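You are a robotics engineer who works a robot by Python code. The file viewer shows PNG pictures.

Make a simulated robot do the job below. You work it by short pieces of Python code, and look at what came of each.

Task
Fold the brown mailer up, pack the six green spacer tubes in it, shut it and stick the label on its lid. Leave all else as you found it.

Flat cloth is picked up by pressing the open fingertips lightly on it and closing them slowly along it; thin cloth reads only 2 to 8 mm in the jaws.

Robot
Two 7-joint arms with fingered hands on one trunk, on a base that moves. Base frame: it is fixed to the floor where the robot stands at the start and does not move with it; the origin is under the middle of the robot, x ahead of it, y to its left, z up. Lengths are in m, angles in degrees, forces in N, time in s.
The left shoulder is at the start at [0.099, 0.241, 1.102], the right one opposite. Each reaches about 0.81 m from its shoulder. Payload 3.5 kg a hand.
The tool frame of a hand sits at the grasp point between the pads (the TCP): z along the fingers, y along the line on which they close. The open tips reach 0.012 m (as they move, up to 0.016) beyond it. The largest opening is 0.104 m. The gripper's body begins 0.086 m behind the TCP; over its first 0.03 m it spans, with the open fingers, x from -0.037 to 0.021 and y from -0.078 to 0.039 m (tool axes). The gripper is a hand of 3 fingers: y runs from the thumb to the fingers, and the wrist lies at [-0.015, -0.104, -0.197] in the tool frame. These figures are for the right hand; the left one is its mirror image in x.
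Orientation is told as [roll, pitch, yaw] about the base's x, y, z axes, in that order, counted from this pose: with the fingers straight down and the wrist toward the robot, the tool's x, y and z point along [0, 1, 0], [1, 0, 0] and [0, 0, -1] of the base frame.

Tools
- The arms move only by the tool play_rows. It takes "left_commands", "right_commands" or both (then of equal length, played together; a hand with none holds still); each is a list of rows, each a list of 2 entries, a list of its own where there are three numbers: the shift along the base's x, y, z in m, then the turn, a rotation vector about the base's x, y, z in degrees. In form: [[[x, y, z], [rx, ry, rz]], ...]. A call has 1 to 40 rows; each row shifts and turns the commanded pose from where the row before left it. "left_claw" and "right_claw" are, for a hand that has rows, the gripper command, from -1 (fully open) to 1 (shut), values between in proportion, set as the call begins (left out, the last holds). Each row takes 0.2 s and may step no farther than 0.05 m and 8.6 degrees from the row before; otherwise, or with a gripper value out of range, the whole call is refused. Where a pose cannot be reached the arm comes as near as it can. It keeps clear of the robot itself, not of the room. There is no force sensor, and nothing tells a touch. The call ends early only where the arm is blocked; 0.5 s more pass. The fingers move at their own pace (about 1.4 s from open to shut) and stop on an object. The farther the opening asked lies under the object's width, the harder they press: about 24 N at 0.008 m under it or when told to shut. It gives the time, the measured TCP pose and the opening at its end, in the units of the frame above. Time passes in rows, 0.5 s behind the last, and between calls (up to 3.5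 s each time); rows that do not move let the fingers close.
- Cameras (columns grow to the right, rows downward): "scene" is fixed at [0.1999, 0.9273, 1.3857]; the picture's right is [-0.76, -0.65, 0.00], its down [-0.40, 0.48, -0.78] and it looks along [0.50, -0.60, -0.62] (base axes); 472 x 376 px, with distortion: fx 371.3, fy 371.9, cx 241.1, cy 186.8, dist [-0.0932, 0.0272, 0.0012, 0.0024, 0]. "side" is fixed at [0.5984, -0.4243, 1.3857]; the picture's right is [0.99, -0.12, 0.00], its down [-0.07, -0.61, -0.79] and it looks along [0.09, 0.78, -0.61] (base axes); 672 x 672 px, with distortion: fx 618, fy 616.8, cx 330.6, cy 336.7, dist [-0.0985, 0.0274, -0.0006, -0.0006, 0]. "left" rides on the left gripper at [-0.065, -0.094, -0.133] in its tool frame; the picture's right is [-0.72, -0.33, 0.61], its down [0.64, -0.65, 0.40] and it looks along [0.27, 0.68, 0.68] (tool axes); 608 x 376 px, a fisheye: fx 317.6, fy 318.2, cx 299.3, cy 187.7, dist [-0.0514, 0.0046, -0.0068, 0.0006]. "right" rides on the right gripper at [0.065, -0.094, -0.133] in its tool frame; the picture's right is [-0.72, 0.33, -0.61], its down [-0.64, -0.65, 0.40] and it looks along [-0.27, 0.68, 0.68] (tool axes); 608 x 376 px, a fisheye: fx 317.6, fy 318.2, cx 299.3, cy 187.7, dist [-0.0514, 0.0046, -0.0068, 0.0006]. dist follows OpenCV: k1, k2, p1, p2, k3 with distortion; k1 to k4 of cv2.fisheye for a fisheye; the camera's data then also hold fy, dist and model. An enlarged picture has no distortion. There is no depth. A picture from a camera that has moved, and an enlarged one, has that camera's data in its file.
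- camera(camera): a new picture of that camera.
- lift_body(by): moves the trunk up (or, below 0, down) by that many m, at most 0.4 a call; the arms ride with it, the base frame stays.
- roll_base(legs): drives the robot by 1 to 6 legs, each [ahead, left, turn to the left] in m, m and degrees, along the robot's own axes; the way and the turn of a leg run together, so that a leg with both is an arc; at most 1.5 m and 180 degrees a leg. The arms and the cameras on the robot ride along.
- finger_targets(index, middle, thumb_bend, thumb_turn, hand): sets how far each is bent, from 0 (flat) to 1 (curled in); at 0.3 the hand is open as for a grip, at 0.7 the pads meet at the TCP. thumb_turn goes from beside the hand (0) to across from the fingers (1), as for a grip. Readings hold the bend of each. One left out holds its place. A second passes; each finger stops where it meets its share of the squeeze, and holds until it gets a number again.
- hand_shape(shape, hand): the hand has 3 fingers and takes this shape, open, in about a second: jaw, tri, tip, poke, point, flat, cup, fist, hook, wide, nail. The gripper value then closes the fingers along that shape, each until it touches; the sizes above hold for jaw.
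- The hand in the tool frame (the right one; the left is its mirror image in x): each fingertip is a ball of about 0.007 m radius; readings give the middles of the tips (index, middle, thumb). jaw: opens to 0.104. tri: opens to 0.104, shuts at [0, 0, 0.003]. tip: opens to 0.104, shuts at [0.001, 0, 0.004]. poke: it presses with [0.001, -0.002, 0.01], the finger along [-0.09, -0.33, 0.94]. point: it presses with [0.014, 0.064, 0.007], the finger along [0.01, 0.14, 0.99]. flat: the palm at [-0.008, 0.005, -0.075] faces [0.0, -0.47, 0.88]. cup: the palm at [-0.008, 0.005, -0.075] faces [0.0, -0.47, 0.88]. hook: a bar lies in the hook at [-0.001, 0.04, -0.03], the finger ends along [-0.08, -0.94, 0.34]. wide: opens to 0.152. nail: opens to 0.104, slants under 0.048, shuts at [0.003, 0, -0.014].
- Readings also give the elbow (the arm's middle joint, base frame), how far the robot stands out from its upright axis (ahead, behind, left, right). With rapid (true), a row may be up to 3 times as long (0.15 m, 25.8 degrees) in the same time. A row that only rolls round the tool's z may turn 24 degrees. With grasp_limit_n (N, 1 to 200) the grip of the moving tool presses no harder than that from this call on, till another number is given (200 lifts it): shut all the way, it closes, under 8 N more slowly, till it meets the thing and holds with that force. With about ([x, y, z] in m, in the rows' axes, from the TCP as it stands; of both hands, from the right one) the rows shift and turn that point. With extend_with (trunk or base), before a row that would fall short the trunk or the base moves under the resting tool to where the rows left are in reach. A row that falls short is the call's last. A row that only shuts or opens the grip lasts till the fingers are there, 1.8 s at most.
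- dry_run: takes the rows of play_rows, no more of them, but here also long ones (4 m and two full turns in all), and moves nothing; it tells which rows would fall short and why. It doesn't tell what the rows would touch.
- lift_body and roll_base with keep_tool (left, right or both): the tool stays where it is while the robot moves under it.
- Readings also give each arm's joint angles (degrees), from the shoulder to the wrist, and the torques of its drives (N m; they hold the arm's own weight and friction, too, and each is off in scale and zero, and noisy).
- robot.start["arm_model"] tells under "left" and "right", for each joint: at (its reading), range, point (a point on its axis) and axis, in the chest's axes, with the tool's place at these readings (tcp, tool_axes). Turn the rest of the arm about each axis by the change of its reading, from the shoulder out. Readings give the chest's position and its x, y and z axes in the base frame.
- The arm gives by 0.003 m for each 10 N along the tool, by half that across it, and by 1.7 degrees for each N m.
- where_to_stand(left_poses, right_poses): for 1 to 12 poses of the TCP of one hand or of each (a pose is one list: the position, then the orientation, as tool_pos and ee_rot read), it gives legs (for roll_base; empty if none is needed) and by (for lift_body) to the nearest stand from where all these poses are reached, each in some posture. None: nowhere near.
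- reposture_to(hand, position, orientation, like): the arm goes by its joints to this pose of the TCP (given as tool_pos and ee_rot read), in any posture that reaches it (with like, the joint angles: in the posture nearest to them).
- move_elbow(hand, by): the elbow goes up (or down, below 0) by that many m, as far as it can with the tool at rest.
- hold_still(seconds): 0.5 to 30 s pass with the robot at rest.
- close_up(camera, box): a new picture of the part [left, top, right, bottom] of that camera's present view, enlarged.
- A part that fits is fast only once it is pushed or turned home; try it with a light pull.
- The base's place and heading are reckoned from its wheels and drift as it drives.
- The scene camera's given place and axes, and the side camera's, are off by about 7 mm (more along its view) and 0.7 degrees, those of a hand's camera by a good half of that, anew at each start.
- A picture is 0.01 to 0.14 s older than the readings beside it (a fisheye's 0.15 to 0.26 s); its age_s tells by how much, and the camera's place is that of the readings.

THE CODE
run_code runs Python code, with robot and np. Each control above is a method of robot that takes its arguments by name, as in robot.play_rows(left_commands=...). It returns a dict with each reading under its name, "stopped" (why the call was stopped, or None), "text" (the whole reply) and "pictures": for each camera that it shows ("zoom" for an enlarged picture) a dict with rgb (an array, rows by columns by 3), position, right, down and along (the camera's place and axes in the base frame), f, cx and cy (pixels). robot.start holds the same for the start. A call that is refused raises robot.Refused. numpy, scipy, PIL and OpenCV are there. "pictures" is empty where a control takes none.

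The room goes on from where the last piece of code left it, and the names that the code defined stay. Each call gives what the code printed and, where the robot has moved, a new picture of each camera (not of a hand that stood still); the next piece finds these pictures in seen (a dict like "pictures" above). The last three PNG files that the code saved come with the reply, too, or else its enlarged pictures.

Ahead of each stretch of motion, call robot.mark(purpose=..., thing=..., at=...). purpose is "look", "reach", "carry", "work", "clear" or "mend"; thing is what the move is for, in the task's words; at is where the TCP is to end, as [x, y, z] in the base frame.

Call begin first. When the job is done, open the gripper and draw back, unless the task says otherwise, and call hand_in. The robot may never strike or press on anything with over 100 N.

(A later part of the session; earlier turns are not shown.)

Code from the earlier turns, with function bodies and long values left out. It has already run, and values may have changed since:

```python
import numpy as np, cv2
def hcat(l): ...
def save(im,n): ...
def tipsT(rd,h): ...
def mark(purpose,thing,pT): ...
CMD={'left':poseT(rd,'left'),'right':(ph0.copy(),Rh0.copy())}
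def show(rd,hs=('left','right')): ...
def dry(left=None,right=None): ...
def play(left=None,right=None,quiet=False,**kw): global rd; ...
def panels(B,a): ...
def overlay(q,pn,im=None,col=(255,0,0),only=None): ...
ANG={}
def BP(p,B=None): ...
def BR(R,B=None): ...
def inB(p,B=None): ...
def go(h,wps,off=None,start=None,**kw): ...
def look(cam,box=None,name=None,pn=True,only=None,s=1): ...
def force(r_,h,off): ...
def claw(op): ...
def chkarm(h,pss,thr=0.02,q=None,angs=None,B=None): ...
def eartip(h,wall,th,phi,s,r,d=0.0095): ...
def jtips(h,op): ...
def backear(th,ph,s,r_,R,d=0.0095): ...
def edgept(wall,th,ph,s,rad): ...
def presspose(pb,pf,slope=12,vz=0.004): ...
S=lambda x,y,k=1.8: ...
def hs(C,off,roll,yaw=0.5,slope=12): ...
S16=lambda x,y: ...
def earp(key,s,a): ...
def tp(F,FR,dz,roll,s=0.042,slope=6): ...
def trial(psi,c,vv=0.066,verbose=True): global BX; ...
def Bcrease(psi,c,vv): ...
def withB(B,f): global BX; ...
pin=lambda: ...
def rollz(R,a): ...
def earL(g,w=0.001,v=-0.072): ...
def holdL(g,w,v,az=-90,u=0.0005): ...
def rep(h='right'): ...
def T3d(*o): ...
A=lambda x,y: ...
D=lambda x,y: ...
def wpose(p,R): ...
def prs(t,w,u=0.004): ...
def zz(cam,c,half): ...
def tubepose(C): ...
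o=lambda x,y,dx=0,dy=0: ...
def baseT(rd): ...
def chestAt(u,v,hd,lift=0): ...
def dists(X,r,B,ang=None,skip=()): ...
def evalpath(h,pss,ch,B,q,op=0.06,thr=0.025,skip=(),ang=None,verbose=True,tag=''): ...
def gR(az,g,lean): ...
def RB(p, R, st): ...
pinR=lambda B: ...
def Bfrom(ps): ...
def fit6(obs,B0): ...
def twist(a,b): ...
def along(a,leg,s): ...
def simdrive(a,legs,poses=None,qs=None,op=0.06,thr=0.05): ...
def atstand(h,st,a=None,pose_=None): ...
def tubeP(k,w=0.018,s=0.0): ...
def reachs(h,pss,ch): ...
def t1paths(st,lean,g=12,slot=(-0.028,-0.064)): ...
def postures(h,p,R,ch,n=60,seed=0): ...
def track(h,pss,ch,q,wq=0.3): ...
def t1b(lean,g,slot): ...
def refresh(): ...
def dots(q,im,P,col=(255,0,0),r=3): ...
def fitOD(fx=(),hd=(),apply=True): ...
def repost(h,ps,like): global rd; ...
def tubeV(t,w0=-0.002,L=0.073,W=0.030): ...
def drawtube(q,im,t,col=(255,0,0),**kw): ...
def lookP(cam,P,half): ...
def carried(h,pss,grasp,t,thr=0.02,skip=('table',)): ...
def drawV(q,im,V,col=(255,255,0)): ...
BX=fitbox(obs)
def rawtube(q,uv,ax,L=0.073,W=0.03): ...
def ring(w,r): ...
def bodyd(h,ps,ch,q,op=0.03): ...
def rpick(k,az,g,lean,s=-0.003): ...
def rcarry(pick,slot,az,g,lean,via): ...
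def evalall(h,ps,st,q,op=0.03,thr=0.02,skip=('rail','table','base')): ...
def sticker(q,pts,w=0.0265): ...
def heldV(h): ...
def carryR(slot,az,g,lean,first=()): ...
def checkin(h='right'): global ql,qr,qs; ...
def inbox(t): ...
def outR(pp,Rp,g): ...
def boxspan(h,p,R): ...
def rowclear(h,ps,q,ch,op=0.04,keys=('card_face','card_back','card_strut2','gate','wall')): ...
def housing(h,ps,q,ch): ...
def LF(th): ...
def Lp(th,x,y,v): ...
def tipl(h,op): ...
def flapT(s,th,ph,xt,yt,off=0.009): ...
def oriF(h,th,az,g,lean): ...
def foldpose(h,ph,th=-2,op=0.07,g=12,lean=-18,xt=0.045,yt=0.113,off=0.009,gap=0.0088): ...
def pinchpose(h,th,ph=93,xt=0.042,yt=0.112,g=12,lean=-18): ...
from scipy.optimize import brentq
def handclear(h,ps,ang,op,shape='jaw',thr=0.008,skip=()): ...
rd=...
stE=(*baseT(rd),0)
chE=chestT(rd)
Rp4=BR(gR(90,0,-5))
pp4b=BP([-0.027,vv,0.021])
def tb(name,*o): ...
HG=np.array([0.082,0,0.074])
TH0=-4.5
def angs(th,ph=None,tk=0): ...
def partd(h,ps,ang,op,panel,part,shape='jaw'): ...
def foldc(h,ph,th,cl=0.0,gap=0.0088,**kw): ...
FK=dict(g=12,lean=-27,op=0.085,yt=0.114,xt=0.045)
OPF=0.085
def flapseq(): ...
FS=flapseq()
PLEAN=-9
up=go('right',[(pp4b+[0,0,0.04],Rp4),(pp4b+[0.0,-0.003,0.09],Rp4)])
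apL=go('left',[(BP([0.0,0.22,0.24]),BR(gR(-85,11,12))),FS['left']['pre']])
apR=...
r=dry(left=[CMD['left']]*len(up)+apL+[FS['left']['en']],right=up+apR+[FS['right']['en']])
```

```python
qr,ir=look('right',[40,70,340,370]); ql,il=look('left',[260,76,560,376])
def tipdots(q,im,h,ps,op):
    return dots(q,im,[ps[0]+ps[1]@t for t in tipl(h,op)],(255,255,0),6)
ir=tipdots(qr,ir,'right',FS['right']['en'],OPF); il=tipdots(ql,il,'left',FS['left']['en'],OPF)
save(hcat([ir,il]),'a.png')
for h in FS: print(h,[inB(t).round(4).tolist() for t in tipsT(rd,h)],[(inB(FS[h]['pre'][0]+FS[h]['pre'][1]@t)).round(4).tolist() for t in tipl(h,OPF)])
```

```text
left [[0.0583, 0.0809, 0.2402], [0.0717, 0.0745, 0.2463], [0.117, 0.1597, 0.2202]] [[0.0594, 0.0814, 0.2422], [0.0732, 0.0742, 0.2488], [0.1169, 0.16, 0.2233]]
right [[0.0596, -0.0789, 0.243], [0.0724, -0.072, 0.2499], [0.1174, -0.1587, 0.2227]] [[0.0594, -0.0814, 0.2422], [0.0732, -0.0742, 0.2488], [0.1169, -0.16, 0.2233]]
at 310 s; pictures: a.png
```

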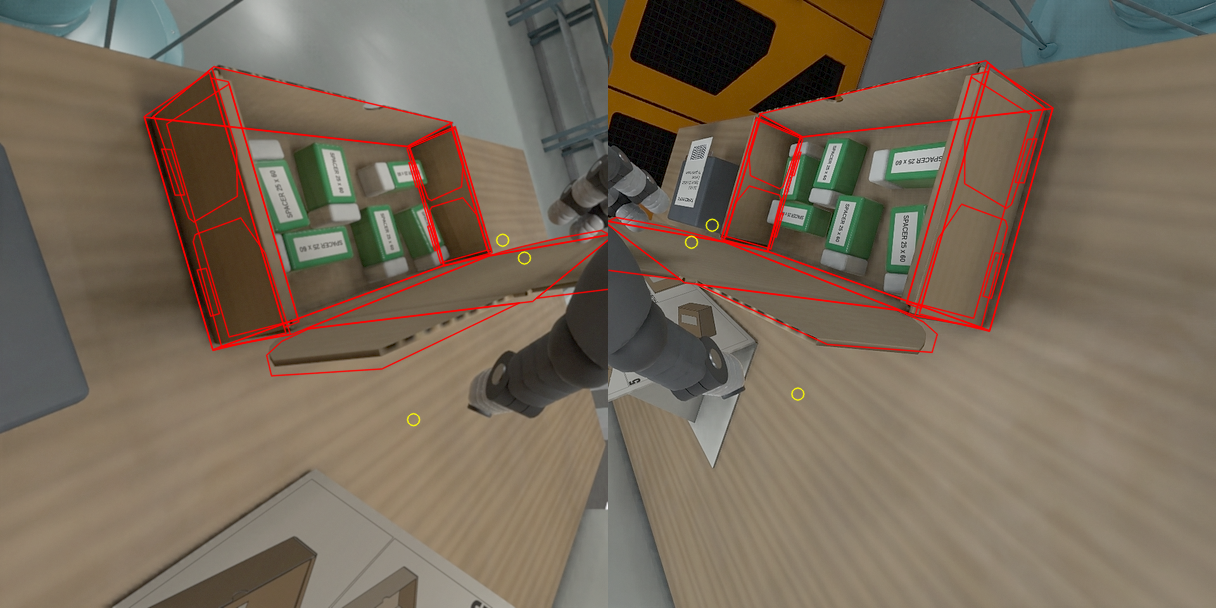

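```python
seq={h:[(FS[h]['en'][0]+[-0.001,0,0.016],FS[h]['en'][1]),FS[h]['en']] for h in FS}
for h in FS:
    st=FS[h]['en']
    seq[h]+=go(h,FS[h]['fold'],start=st,n=10)
r=dry(**seq)
if 'every row' in r['text']:
    mark('work','side flaps of the brown mailer',FS['right']['fold'][-1][0])
    play(**seq)
    A_=angs(-1,84)
    def lk(cam,box,A):
        q,im=look(cam,box,pn=False); return q,overlay(q,panels(BX,A),only=['lid','tuck','dL','dR','sL','sR','F'])
    qr,ir=lk('right',[60,60,370,370],A_); ql,il=lk('left',[238,60,548,370],A_); qs,is_=lk('side',[190,125,440,375],A_)
    save(hcat([ir,il,is_]),'a.png')
```

```text
DRY: every row is in reach
left fingertips at the last pose, as now bent (base frame): [[0.655, 0.316, 1.003], [0.667, 0.324, 1.01], [0.612, 0.405, 0.988]]
right fingertips at the last pose, as now bent (base frame): [[0.674, 0.238, 1.004], [0.689, 0.238, 1.012], [0.677, 0.139, 0.989]]
left T [ 0.0229 -0.1127  0.1992] err [ 0.2 -0.2 -0.7] rot [-0.1 -0.1 -0.1] w 0.0878 q [105, 47, -82, 114, 76, -48, -9]
   tips [[0.0334, -0.1617, 0.2021], [0.0487, -0.1574, 0.2093], [0.0095, -0.065, 0.1869]] bend [0.38, 0.36, 0.36, 0.98] tq [11.65, -1.77, 6.23, 0.72, 0.06, 0.75, 0.18]
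right T [ 0.0271 -0.2903  0.1996] err [-1.5  1.3 -0.3] rot [ 0.3 -0.1  0.3] w 0.0848 q [93, 46, -67, 114, 73, -56, -13]
   tips [[0.0347, -0.2412, 0.2025], [0.0492, -0.2467, 0.2106], [0.0164, -0.3393, 0.1876]] bend [0.38, 0.38, 0.37, 0.98] tq [9.49, -0.83, 5.06, -0.17, -0.13, 0.78, 0.04]
at 313 s; pictures: scene, right, left, side, a.png
```

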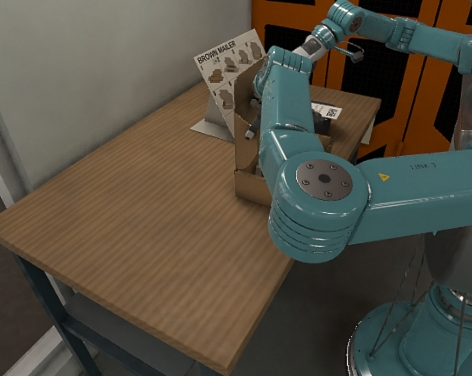

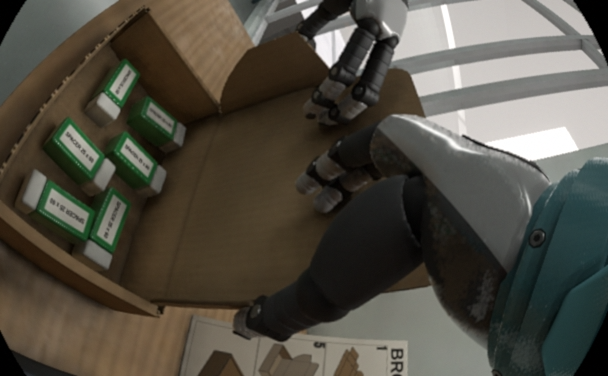

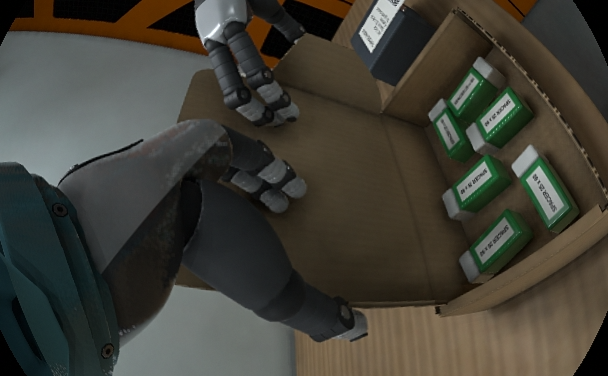

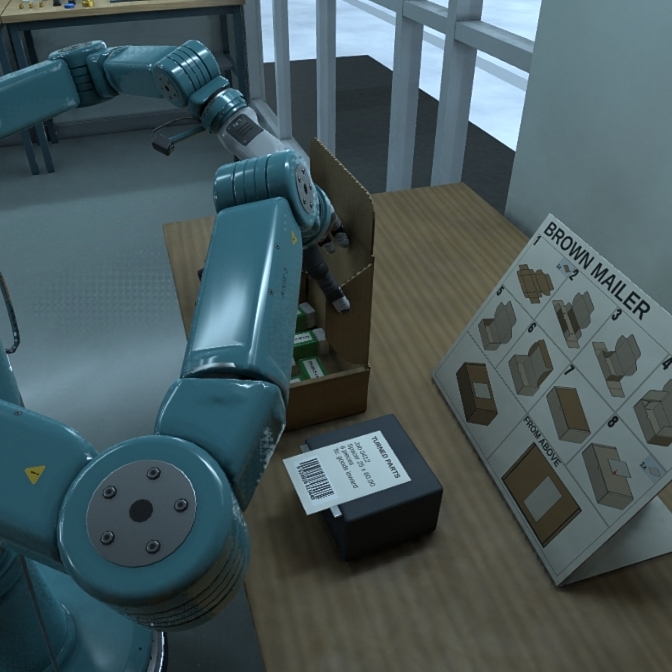

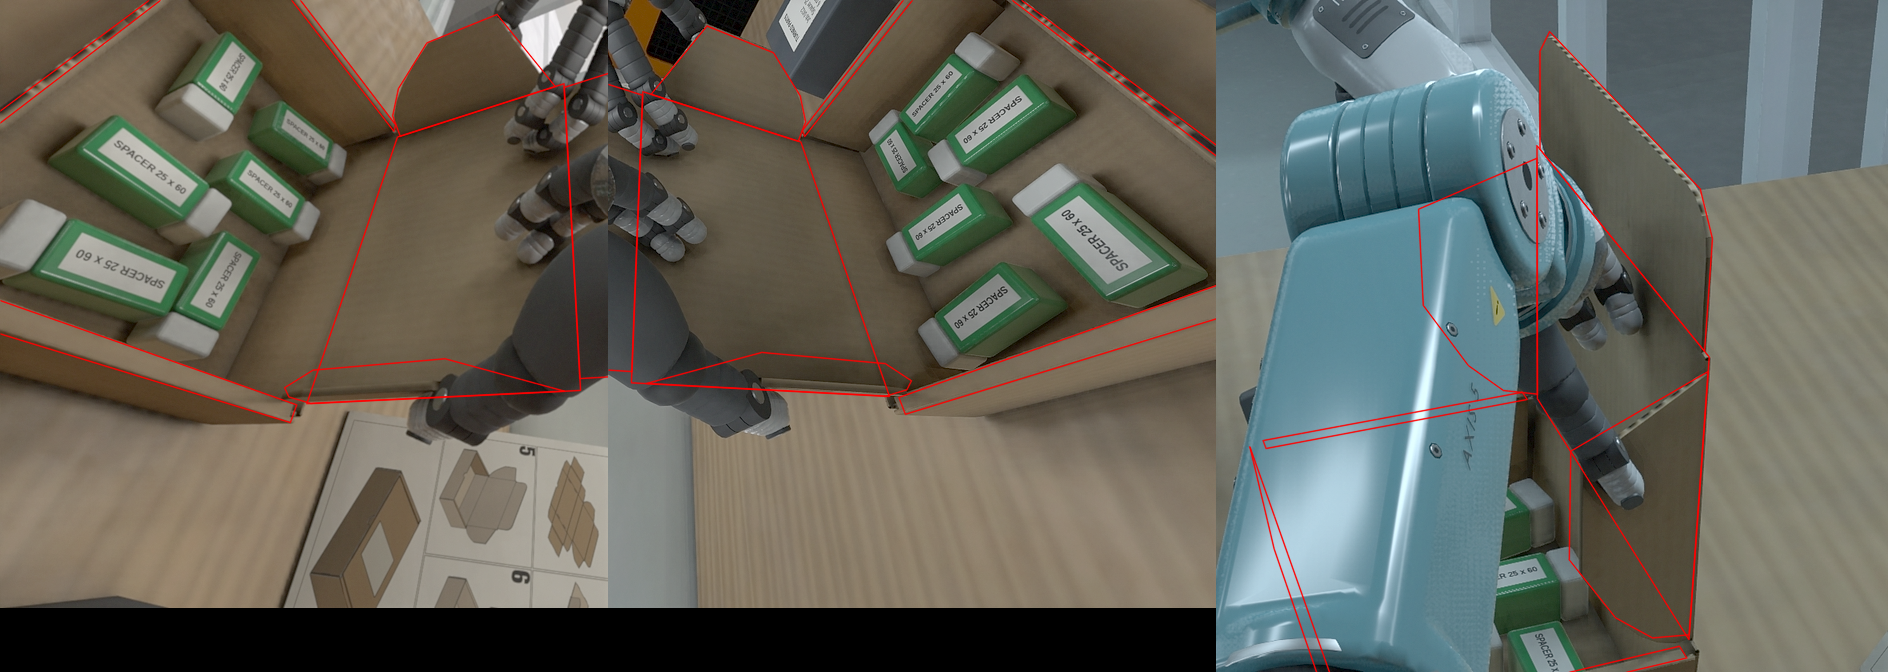

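```python
seq={h:go(h,[FS[h]['pin']],n=5,ease=False) for h in FS}
r=dry(**{h:seq[h]+FS[h]['sw'] for h in FS})
if 'every row' in r['text']:
    play(**seq,left_claw=1,right_claw=1,grasp_limit_n=14)
    A_=angs(0,98)
    qr,ir=lk('right',[60,60,370,370],A_); ql,il=lk('left',[238,60,548,370],A_); qs,is_=lk('side',[190,125,440,375],A_)
    save(hcat([ir,il,is_]),'a.png')
    for h in FS: print(h,[inB(t).round(4).tolist() for t in tipsT(rd,h)])
```

```text
DRY: every row is in reach
left fingertips at the last pose, as now bent (base frame): [[0.559, 0.312, 0.929], [0.569, 0.315, 0.943], [0.545, 0.41, 0.912]]
right fingertips at the last pose, as now bent (base frame): [[0.587, 0.197, 0.931], [0.598, 0.198, 0.945], [0.619, 0.104, 0.913]]
left T [ 0.009  -0.0914  0.1869] err [-0.8  1.4 -2. ] rot [-0.2 -0.2 -0.2] w 0.0281 q [99, 47, -75, 98, 111, -57, -40]
   tips [[0.006, -0.1048, 0.1875], [0.0229, -0.1105, 0.1909], [0.0076, -0.0799, 0.1838]] bend [0.7, 0.61, 0.61, 1.0] tq [12.9, -1.28, 6.65, 0.88, 0.6, 0.82, 0.19]
right T [ 0.0175 -0.3114  0.1879] err [ 0.5  0.7 -1. ] rot [0.1 0.1 0.1] w 0.0648 q [90, 44, -62, 97, 104, -65, -38]
   tips [[0.0139, -0.284, 0.1888], [0.0312, -0.2821, 0.1918], [0.0158, -0.3608, 0.1746]] bend [0.55, 0.52, 0.37, 0.99] tq [10.34, 0.21, 5.28, 0.44, 0.55, 0.33, -0.03]
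left [[0.0356, 0.0979, 0.1875], [0.0523, 0.0916, 0.1909], [0.038, 0.1227, 0.1838]]
right [[0.0376, -0.0815, 0.1888], [0.055, -0.0802, 0.1918], [0.0371, -0.1583, 0.1746]]
at 315 s; pictures: scene, right, left, side, a.png
```

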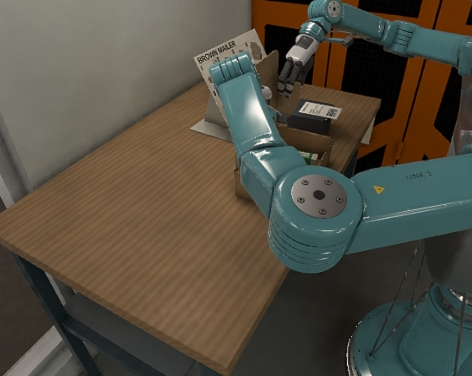

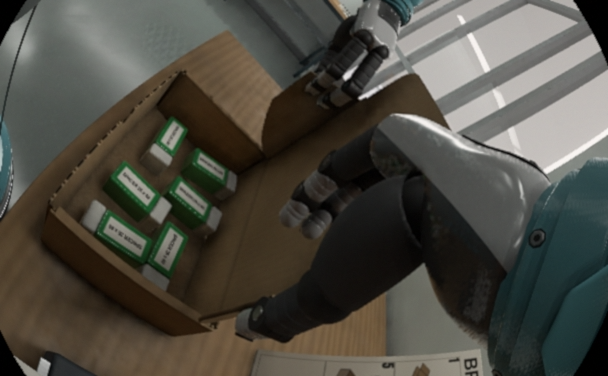

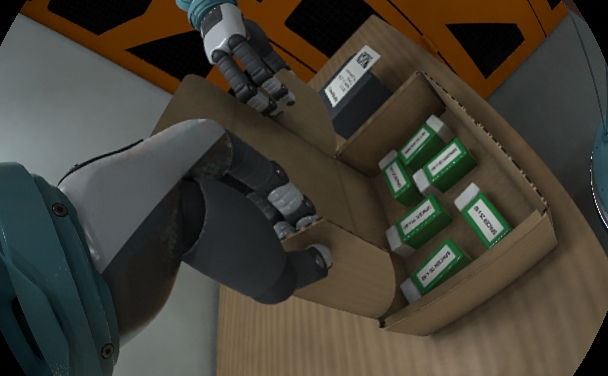

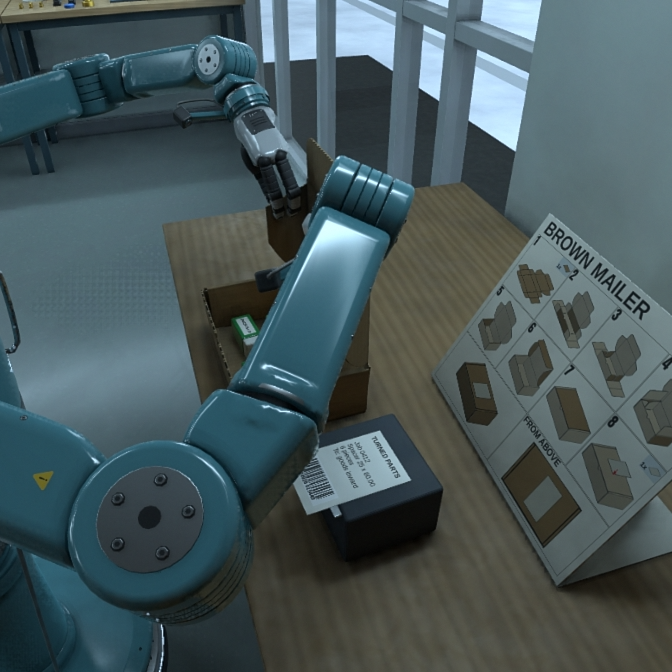

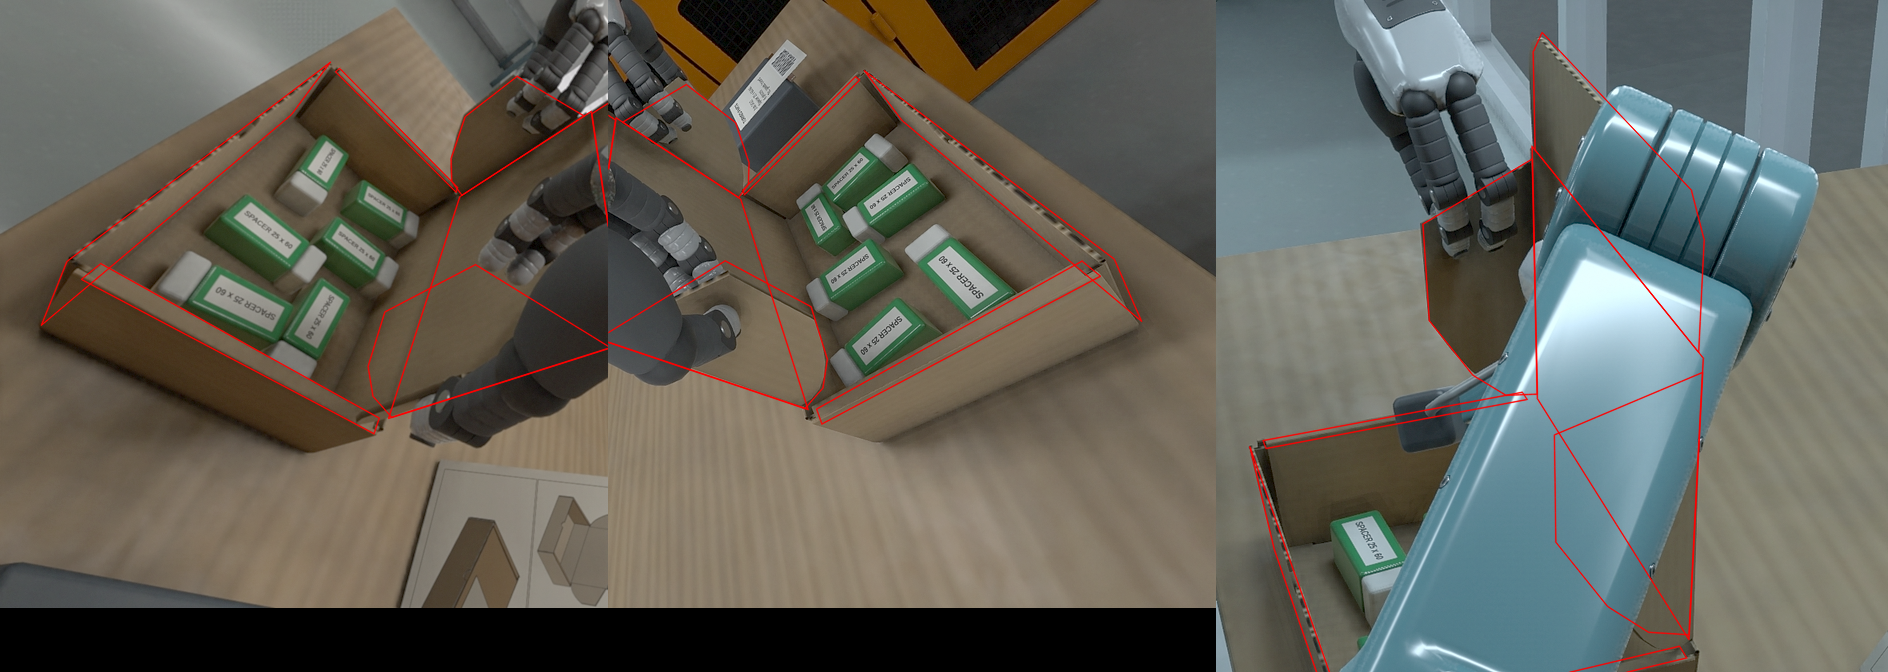

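```python
rd=robot.hold_still(seconds=1.0); show(rd)
for h in FS: print(h,[inB(t).round(4).tolist() for t in tipsT(rd,h)])
qr,ir=lk('right',[60,60,370,370],A_); ql,il=lk('left',[238,60,548,370],A_)
save(hcat([ir,il]),'a.png')
```

```text
left T [ 0.0098 -0.0918  0.1886] err [-0.1  1.  -0.3] rot [-0.2 -0.2  0.1] w 0.0067 q [100, 47, -75, 98, 111, -57, -39]
   tips [[0.0049, -0.098, 0.1856], [0.0223, -0.0982, 0.1899], [0.0086, -0.0851, 0.186]] bend [0.71, 0.7, 0.67, 1.0] tq [11.12, -1.04, 4.59, 0.97, 0.47, 0.38, 0.08]
right T [ 0.017  -0.3114  0.1875] err [-0.   0.7 -1.4] rot [ 0.  -0.   0.1] w 0.0029 q [90, 44, -62, 98, 104, -64, -37]
   tips [[0.0117, -0.3199, 0.1855], [0.0267, -0.3174, 0.1857], [0.0153, -0.3339, 0.181]] bend [0.74, 0.73, 0.58, 1.0] tq [12.13, -0.5, 6.07, 0.66, 0.76, 0.79, 0.0]
left [[0.0347, 0.1047, 0.1856], [0.0522, 0.1039, 0.1899], [0.0389, 0.1175, 0.186]]
right [[0.0342, -0.1174, 0.1855], [0.0493, -0.1153, 0.1857], [0.0374, -0.1314, 0.181]]
at 318 s; pictures: scene, right, left, side, a.png
```

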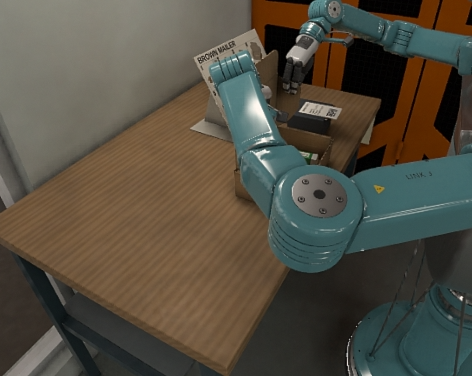

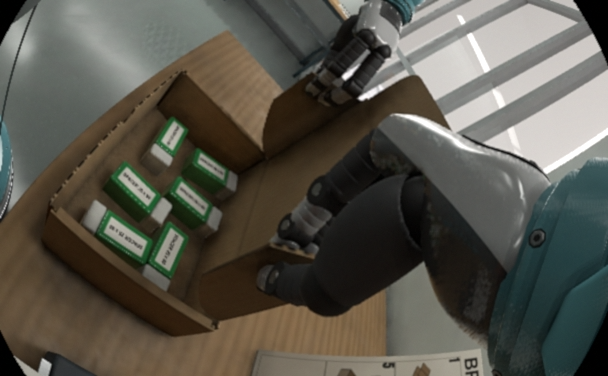

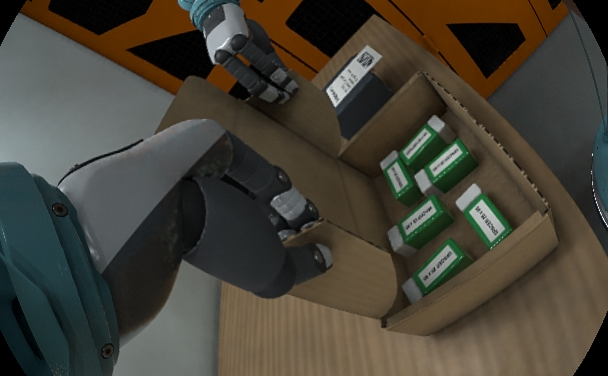

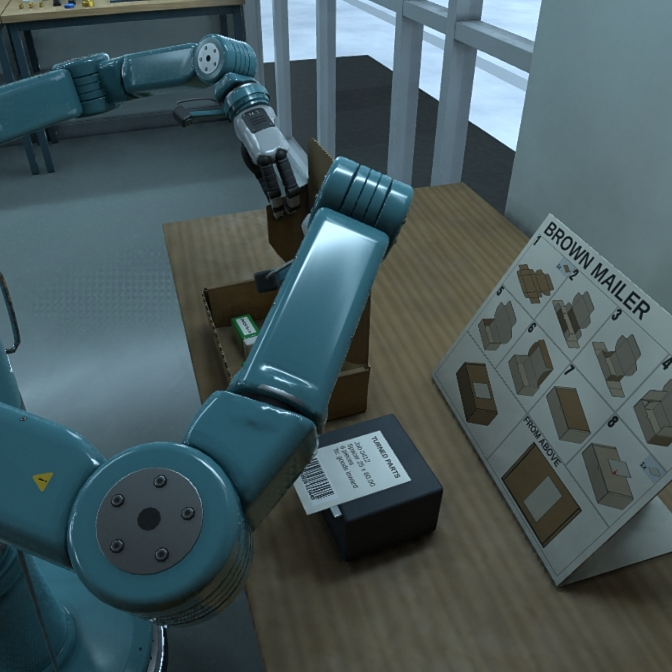

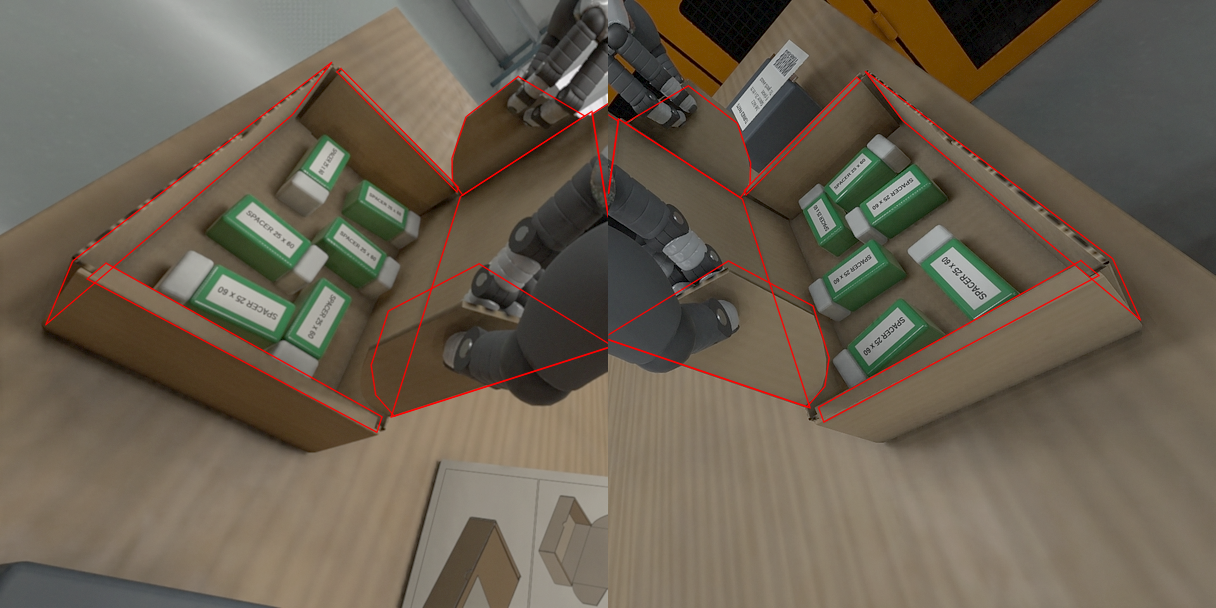

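```python
r_=robot.camera(camera='side'); print(list(r_.keys()))
if 'right_fingertips' in r_:
    rd=r_; print(rd['t']); show(rd)
    for h in FS: print(h,[inB(t).round(4).tolist() for t in tipsT(rd,h)],rd[h+'_fingertips'])
qr,ir=lk('right',[60,60,370,370],angs(0,80)); save(ir,'a.png')
```

```text
['stopped', 'text', 'taken', 'pictures']
at 318 s; pictures: a.png
```

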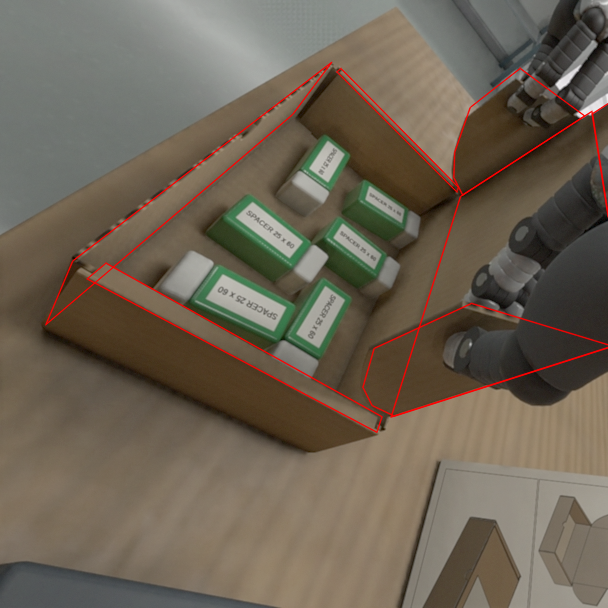

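```python
DV={'right':0.013,'left':-0.001}
def sw(h,th): p,R=pinchpose(h,th,98,lean=PLEAN); return p+BX[:3,1]*DV[h],R
seq={h:[(sw(h,0)[0]-BX[:3,1]*DV[h]*0.4,sw(h,0)[1]),sw(h,2),sw(h,8),sw(h,14),sw(h,18)] for h in FS}
mark('work','lid of the brown mailer',sw('right',45)[0])
play(**seq)
A_=angs(18,97)
qr,ir=lk('right',[60,60,370,370],A_); ql,il=lk('left',[238,60,548,370],A_); qs,is_=lk('side',[190,190,440,440],A_)
save(hcat([ir,il,is_]),'a.png')
for h in FS: print(h,[inB(t).round(4).tolist() for t in tipsT(rd,h)])
```

```text
left T [-0.024  -0.0948  0.1698] err [-0.5  0.1 -0.5] rot [-0.  -0.3 -0.1] w 0.0053 q [95, 58, -78, 121, 88, -41, -31]
   tips [[-0.0267, -0.102, 0.1652], [-0.0145, -0.1009, 0.1742], [-0.0244, -0.0886, 0.1653]] bend [0.71, 0.7, 0.68, 1.0] tq [8.29, -0.53, 4.36, 0.95, 0.35, 0.54, 0.08]
right T [-0.0162 -0.299   0.1708] err [0.6 1.2 0.5] rot [ 0.2  0.2 -0.2] w 0.0036 q [84, 53, -63, 121, 83, -49, -29]
   tips [[-0.0208, -0.3074, 0.1671], [-0.0056, -0.3034, 0.1728], [-0.017, -0.3232, 0.1607]] bend [0.74, 0.73, 0.55, 1.0] tq [8.98, 1.42, 5.29, 0.71, 0.29, 0.65, -0.02]
left [[0.0031, 0.1017, 0.1652], [0.0153, 0.1025, 0.1742], [0.0058, 0.1151, 0.1653]]
right [[0.0022, -0.1038, 0.1671], [0.0175, -0.1003, 0.1728], [0.0054, -0.1197, 0.1607]]
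at 320 s; pictures: scene, right, left, side, a.png
```

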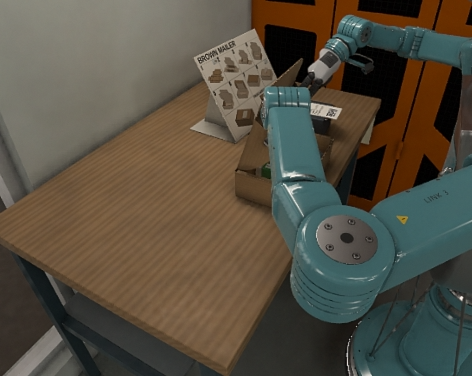

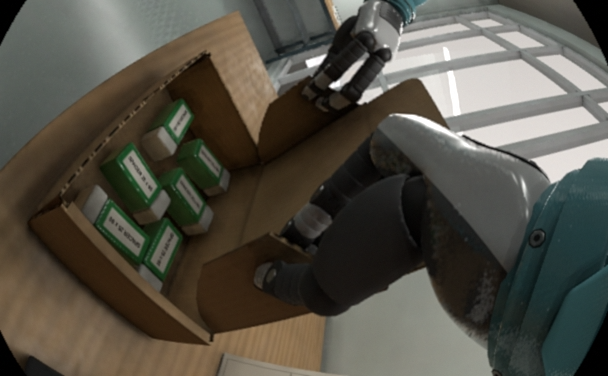

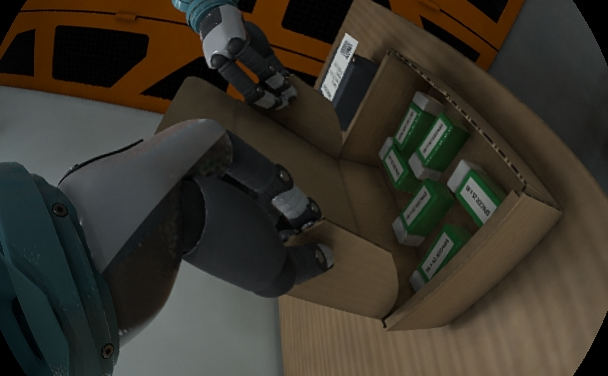

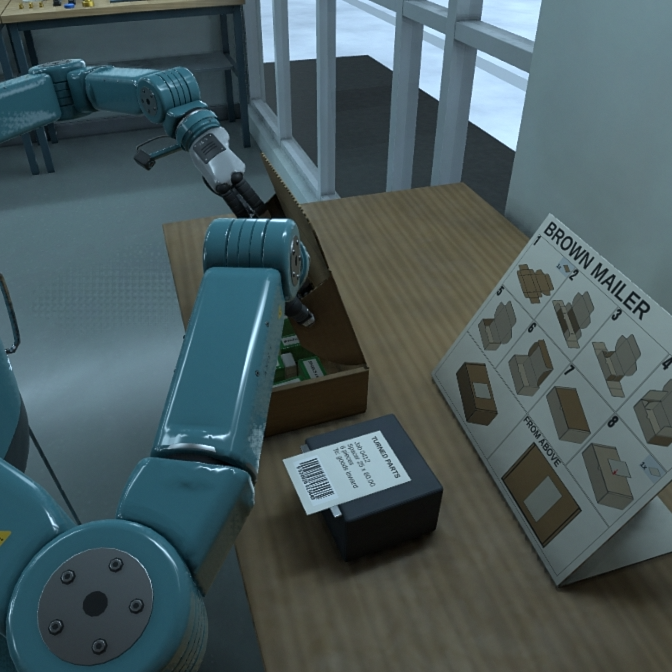

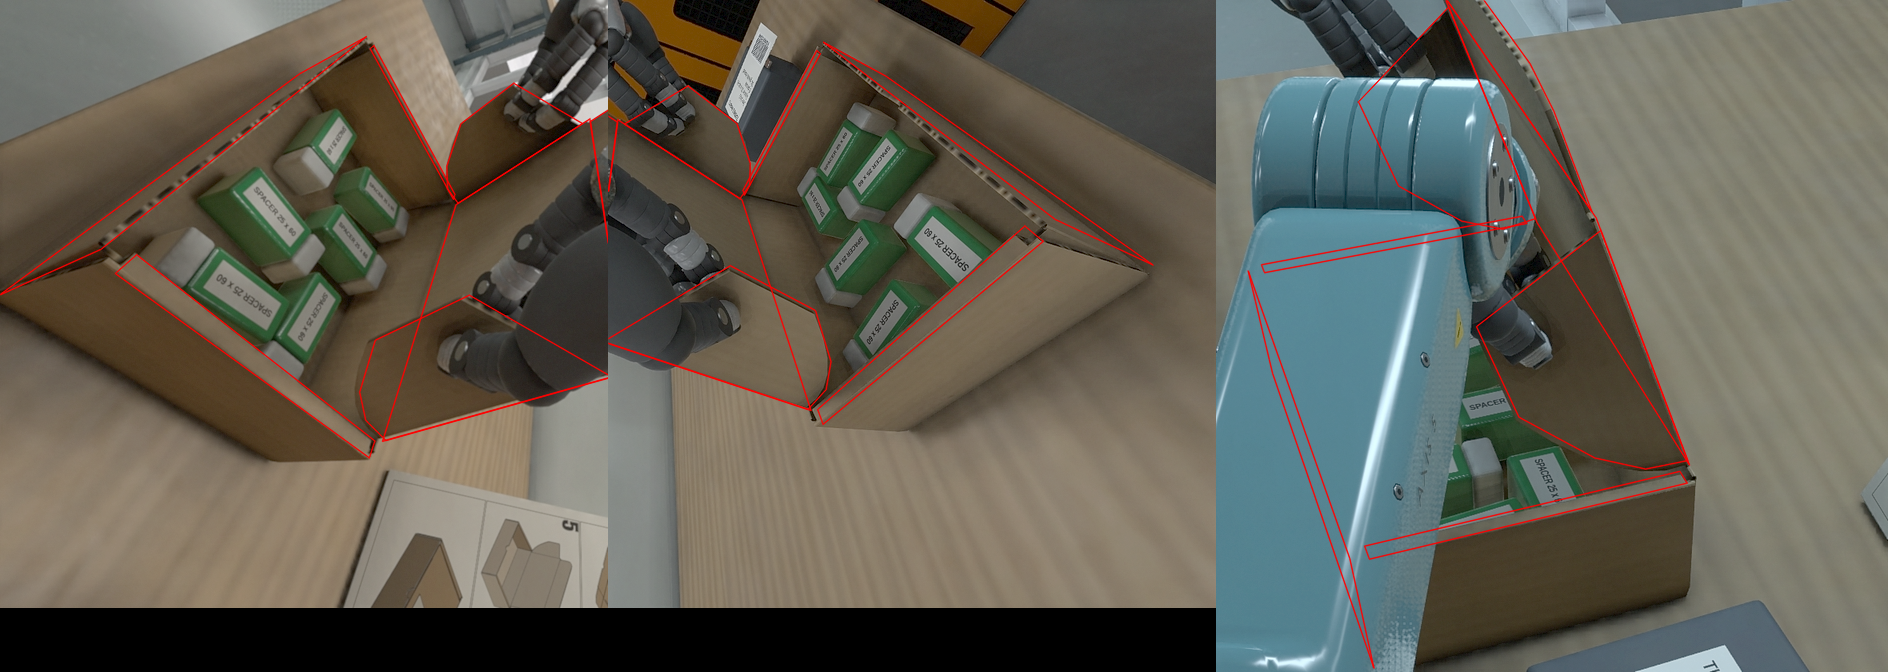

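```python
seq={h:[sw(h,th) for th in (22,27,32,37,42,46)] for h in FS}
r=dry(**seq)
if 'every row' in r['text']:
    play(**seq)
    A_=angs(46,97)
    qr,ir=lk('right',[40,60,350,370],A_); ql,il=lk('left',[258,60,568,370],A_); qs,is_=lk('side',[190,190,440,440],A_)
    save(hcat([ir,il,is_]),'a.png')
    for h in FS: print(h,[inB(t).round(4).tolist() for t in tipsT(rd,h)],force(rd,h,np.zeros(3))[0])
```

```text
DRY: every row is in reach
left fingertips at the last pose, as now bent (base frame): [[0.55, 0.353, 0.917], [0.559, 0.355, 0.934], [0.55, 0.366, 0.921]]
right fingertips at the last pose, as now bent (base frame): [[0.599, 0.155, 0.92], [0.608, 0.158, 0.932], [0.606, 0.143, 0.918]]
left T [-0.0607 -0.0954  0.1239] err [-0.8  0.7  0.4] rot [-0.2 -0.2 -0.1] w 0.0058 q [69, 66, -75, 141, 20, -28, -5]
   tips [[-0.0609, -0.1026, 0.1185], [-0.0528, -0.1023, 0.1333], [-0.059, -0.0891, 0.1199]] bend [0.71, 0.7, 0.68, 1.0] tq [6.12, 2.53, 4.34, 1.9, -0.08, 0.55, 0.13]
right T [-0.0526 -0.3003  0.1235] err [ 0.5  1.1 -0. ] rot [0.  0.  0.1] w 0.0029 q [58, 62, -62, 140, 26, -32, -15]
   tips [[-0.0544, -0.307, 0.1179], [-0.045, -0.3072, 0.1306], [-0.0477, -0.3213, 0.1171]] bend [0.73, 0.73, 0.58, 1.0] tq [6.91, 3.83, 4.36, 3.47, -0.09, 0.73, -0.03]
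left [[-0.0311, 0.1023, 0.1185], [-0.023, 0.1023, 0.1333], [-0.0288, 0.1156, 0.1199]] [-0.6 -1.1 -1.7]
right [[-0.0313, -0.1023, 0.1179], [-0.022, -0.1028, 0.1306], [-0.0252, -0.1167, 0.1171]] [-4.9 -2.6  1.5]
at 322 s; pictures: scene, right, left, side, a.png
```

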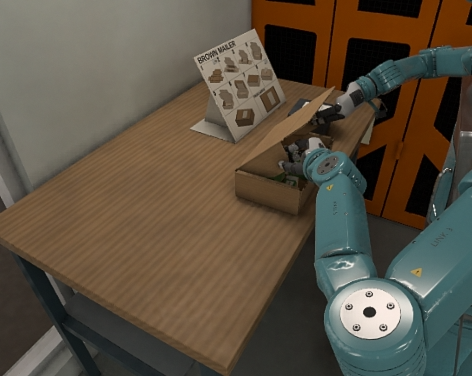

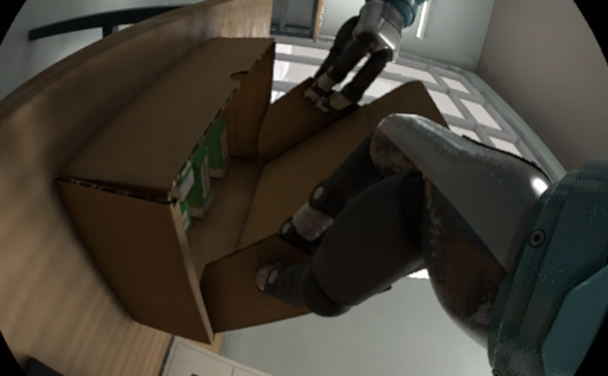

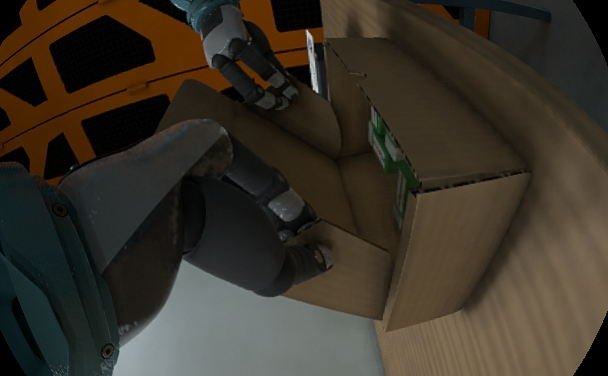

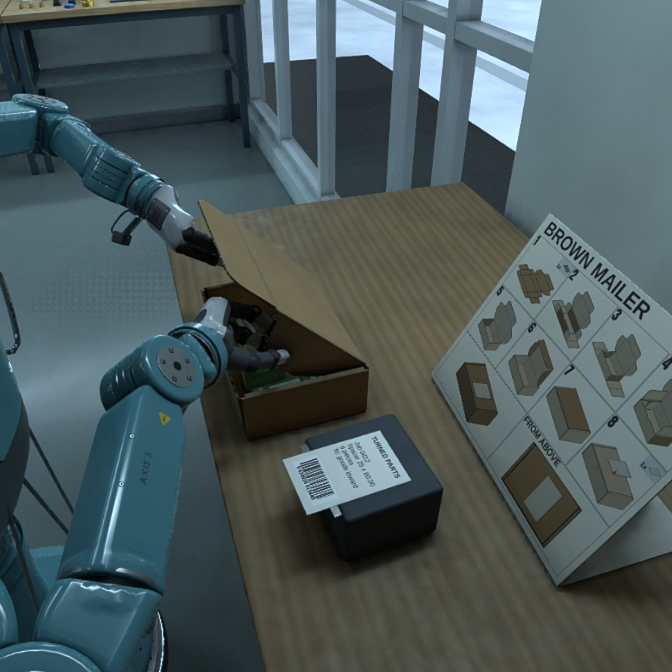

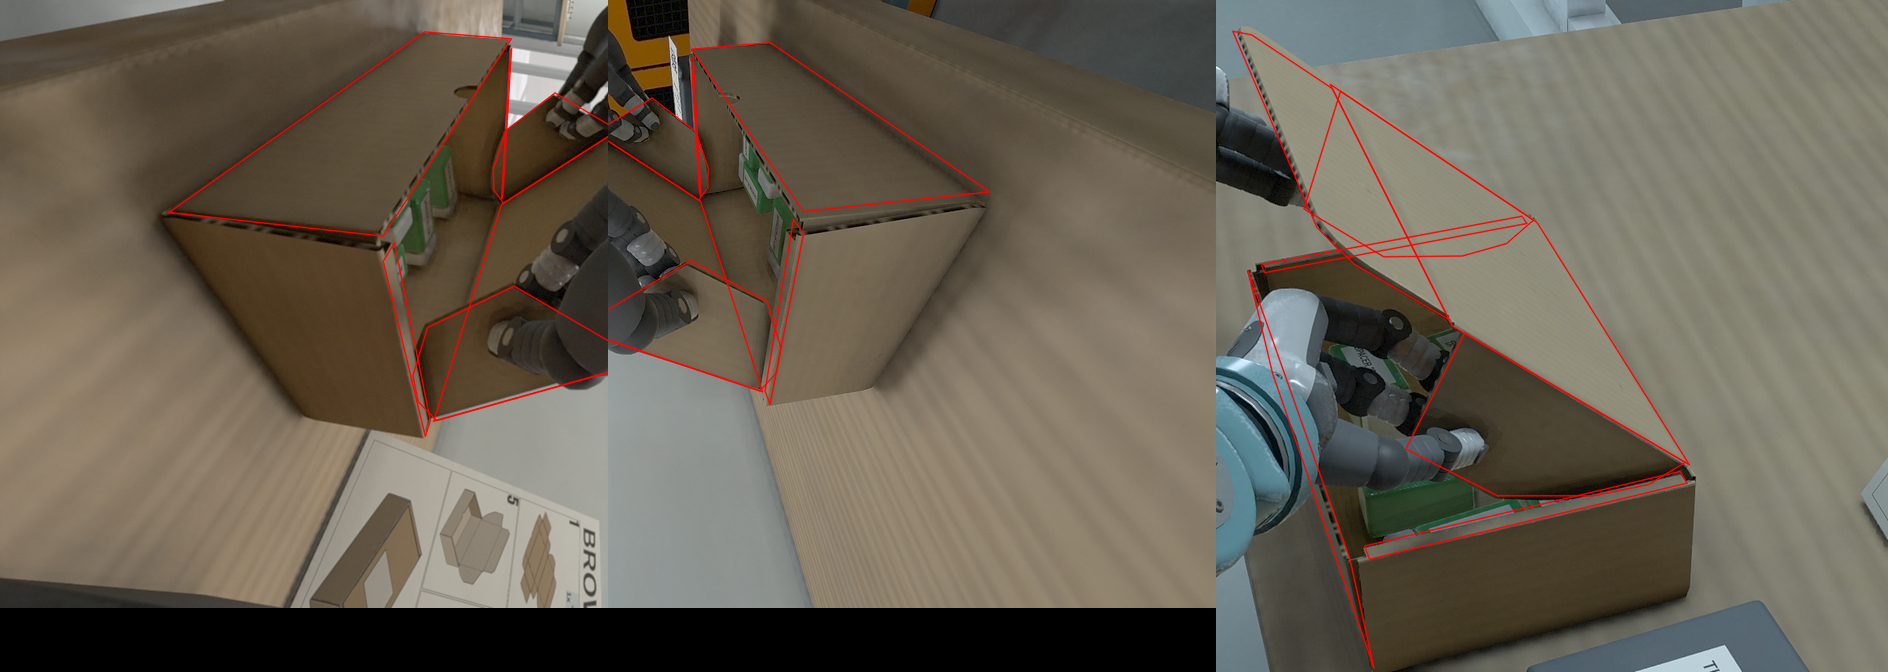

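```python
def tuckP(th,ph,l,v,off=0.009):
    p=np.radians(ph); return Lp(th,l*np.sin(p)-off*np.cos(p),0.155+l*np.cos(p)+off*np.sin(p),v)
OPT=0.055
def tuckpose(th,ph,l=0.048,v=0.04,az=15,g=6,off=0.009,op=OPT,lean=0):
    R=gR(az,g,lean); return BP(tuckP(th,ph,l,v,off)-R@tipl('right',op)[2]),BR(R)
def tuckpose2(th,ph,l=0.04,v=0.04,az=15,op=OPT,gap=0.0088,lean=0):
    """thumb on the tuck, finger tips on the lid"""
    I,M,Tt=tipl('right',op); T_=tuckP(th,ph,l,v); ex,ey=LF(th)
    f=lambda g:max((T_+gR(az,g,lean)@(X-Tt)-HG)@ex for X in (I,M))+gap
    g=brentq(f,-30,70); R=gR(az,g,lean); return BP(T_-R@Tt),BR(R),g
def rel(h,th=46):
    s=-1 if h=='right' else 1; p,R=CMD[h]; ex,ey=LF(th); ey=BX[:3,:3]@ey; ex=BX[:3,:3]@ex; vv=BX[:3,1]*s
    Rg_=lambda g:BR(oriF(h,th,86,g,PLEAN))
    base=BP(flapT(s,th,90,0.042,0.112,0))
    return [(base+0.012*ey,Rg_(22)),(base+0.032*ey+0.004*vv,Rg_(34)),(base+0.04*ey+0.05*vv,Rg_(40))]
A46=angs(46,90)
wR=rel('right'); pre=tuckpose(46,0,off=0.02)
toT=go('right',wR+[(BP([-0.06,-0.17,0.235]),BR(gR(60,30,-28))),(BP([-0.045,-0.06,0.275]),BR(gR(30,14,-8))),(pre[0]+[0.0,0,0.012],pre[1]),pre])
ANG.update(lid=48,dL=90,dR=90,tuck=0)
q=np.array(rd['right_joint angles'])
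for i,p in enumerate(toT):
    q,e,bd,n,L=bodyd('right',p,chE,q); print(i,inB(p[0]).round(3),q.round(0),round(e,3),round(bd,3),handclear('right',p,A46,0.034,thr=0.015))
for th,ph in ((46,0),(49,25),(50,50),(50,80),(50,100)):
    p=tuckpose(th,ph); q,e,bd,n,L=bodyd('right',p,chE,q); print(th,ph,inB(p[0]).round(3),q.round(0),round(e,3),round(bd,3),handclear('right',p,angs(th,90,ph),OPT,thr=0.015))
for th,ph,l in ((52,112,0.044),(60,112,0.042),(66,112,0.04),(71,108,0.038)):
    p=tuckpose2(th,ph,l); q,e,bd,n,L=bodyd('right',p,chE,q); print(th,ph,round(p[2]),inB(p[0]).round(3),q.round(0),round(e,3),round(bd,3),n,handclear('right',p,angs(th,90,ph),OPT,thr=0.015))
```

```text
0 [-0.031 -0.105  0.125] [ 61.  66. -66. 139.  33. -24. -20.] 0.0 0.145 {'dR': (4, 'thumb')}
1 [-0.036 -0.115  0.13 ] [ 79.  72. -85. 135.  55.  -8. -40.] 0.0 0.172 {'dR': (12, 'index')}
2 [-0.045 -0.117  0.138] [ 121.   70. -132.  132.   55.   12.  -36.] 0.0 0.188 {'dR': (13, 'middle')}
3 [-0.052 -0.125  0.145] [ 130.   68. -144.  128.   43.   25.  -23.] 0.0 0.191 {'dR': (14, 'middle')}
4 [-0.057 -0.165  0.15 ] [ 132.   75. -146.  122.   22.   37.   -5.] 0.0 0.198 {}
5 [-0.058 -0.167  0.159] [ 136.   79. -146.  127.   19.   28.    5.] 0.0 0.192 {}
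6 [-0.058 -0.168  0.173] [ 142.   83. -146.  132.   11.   20.   20.] 0.0 0.186 {}
7 [-0.059 -0.169  0.189] [ 148.   85. -146.  136.  -11.   12.   51.] 0.0 0.181 {}
8 [-0.06  -0.17   0.206] [ 154.   86. -145.  140.  -59.   10.  109.] 0.0 0.168 {}
9 [-0.06  -0.17   0.221] [ 160.   84. -146.  142.  -92.   14.  152.] 0.0 0.148 {}
10 [-0.06  -0.17   0.234] [ 135.   84. -113.  143. -103.   25.  171.] 0.008 0.128 {}
11 [-0.06  -0.167  0.243] [  95.   81.  -66.  143. -107.   38.  171.] 0.052 0.108 {}
12 [-0.058 -0.155  0.252] [  53.   20.    1.  143. -120.  107.  171.] 0.009 0.086 {}
13 [-0.056 -0.137  0.26 ] [  60.   10.   -3.  143. -131.  114.  171.] 0.03 0.066 {}
14 [-0.053 -0.115  0.268] [  65.    2.   -9.  143. -143.  114.  171.] 0.085 0.058 {}
15 [-0.05  -0.09   0.273] [  69.   -8.  -13.  140. -159.  114.  171.] 0.13 0.061 {}
16 [-0.046 -0.065  0.275] [  71.  -14.  -19.  136. -163.  114.  171.] 0.152 0.058 {}
17 [-0.038 -0.03   0.273] [  70.  -18.  -26.  130. -163.  114.  171.] 0.163 0.063 {}
18 [-0.026  0.017  0.265] [  68.  -22.  -31.  121. -163.  114.  171.] 0.172 0.073 {}
19 [-0.018  0.047  0.251] [  66.  -22.  -32.  114. -163.  114.  171.] 0.174 0.092 {}
20 [-0.017  0.049  0.235] [  63.  -22.  -33.  115. -163.  114.  171.] 0.181 0.091 {}
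46 0 [-0.025  0.049  0.228] [  61.  -22.  -35.  118. -163.  114.  171.] 0.188 0.083 {'tuck': (0, 'thumb')}
49 25 [-0.046  0.049  0.204] [  54.  -22.  -40.  125. -163.  114.  171.] 0.209 0.055 {'tuck': (0, 'thumb')}
50 50 [-0.053  0.049  0.18 ] [  48.  -21.  -42.  128. -163.  114.  171.] 0.215 0.046 {'lid': (5, 'index'), 'tuck': (1, 'thumb')}
50 80 [-0.046  0.049  0.156] [  44.  -19.  -41.  127. -163.  114.  171.] 0.204 0.063 {'lid': (-9, 'index'), 'tuck': (1, 'thumb')}
50 100 [-0.036  0.049  0.143] [  43.  -18.  -39.  125. -163.  113.  171.] 0.195 0.061 {'lid': (-9, 'middle'), 'tuck': (0, 'thumb')}
52 112 17 [-0.03   0.048  0.142] [  32.  -16.  -42.  135. -163.  102.  171.] 0.22 0.023 fore {'lid': (-1, 'index'), 'tuck': (0, 'thumb')}
60 112 21 [-0.037  0.048  0.126] [  21.  -17.  -43.  142. -163.   94.  171.] 0.244 -0.029 fore {'lid': (-1, 'index'), 'tuck': (0, 'thumb')}
66 112 25 [-0.041  0.048  0.114] [  12.  -19.  -43.  143. -163.   88.  171.] 0.252 -0.067 fore {'lid': (-1, 'index'), 'tuck': (0, 'thumb')}
71 108 27 [-0.046  0.048  0.105] [   6.  -21.  -43.  143. -163.   83.  171.] 0.257 -0.078 fore {'F': (8, 'thumb'), 'lid': (-1, 'index'), 'tuck': (0, 'thumb')}
at 322 s; pictures: none, as the robot has not moved
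```

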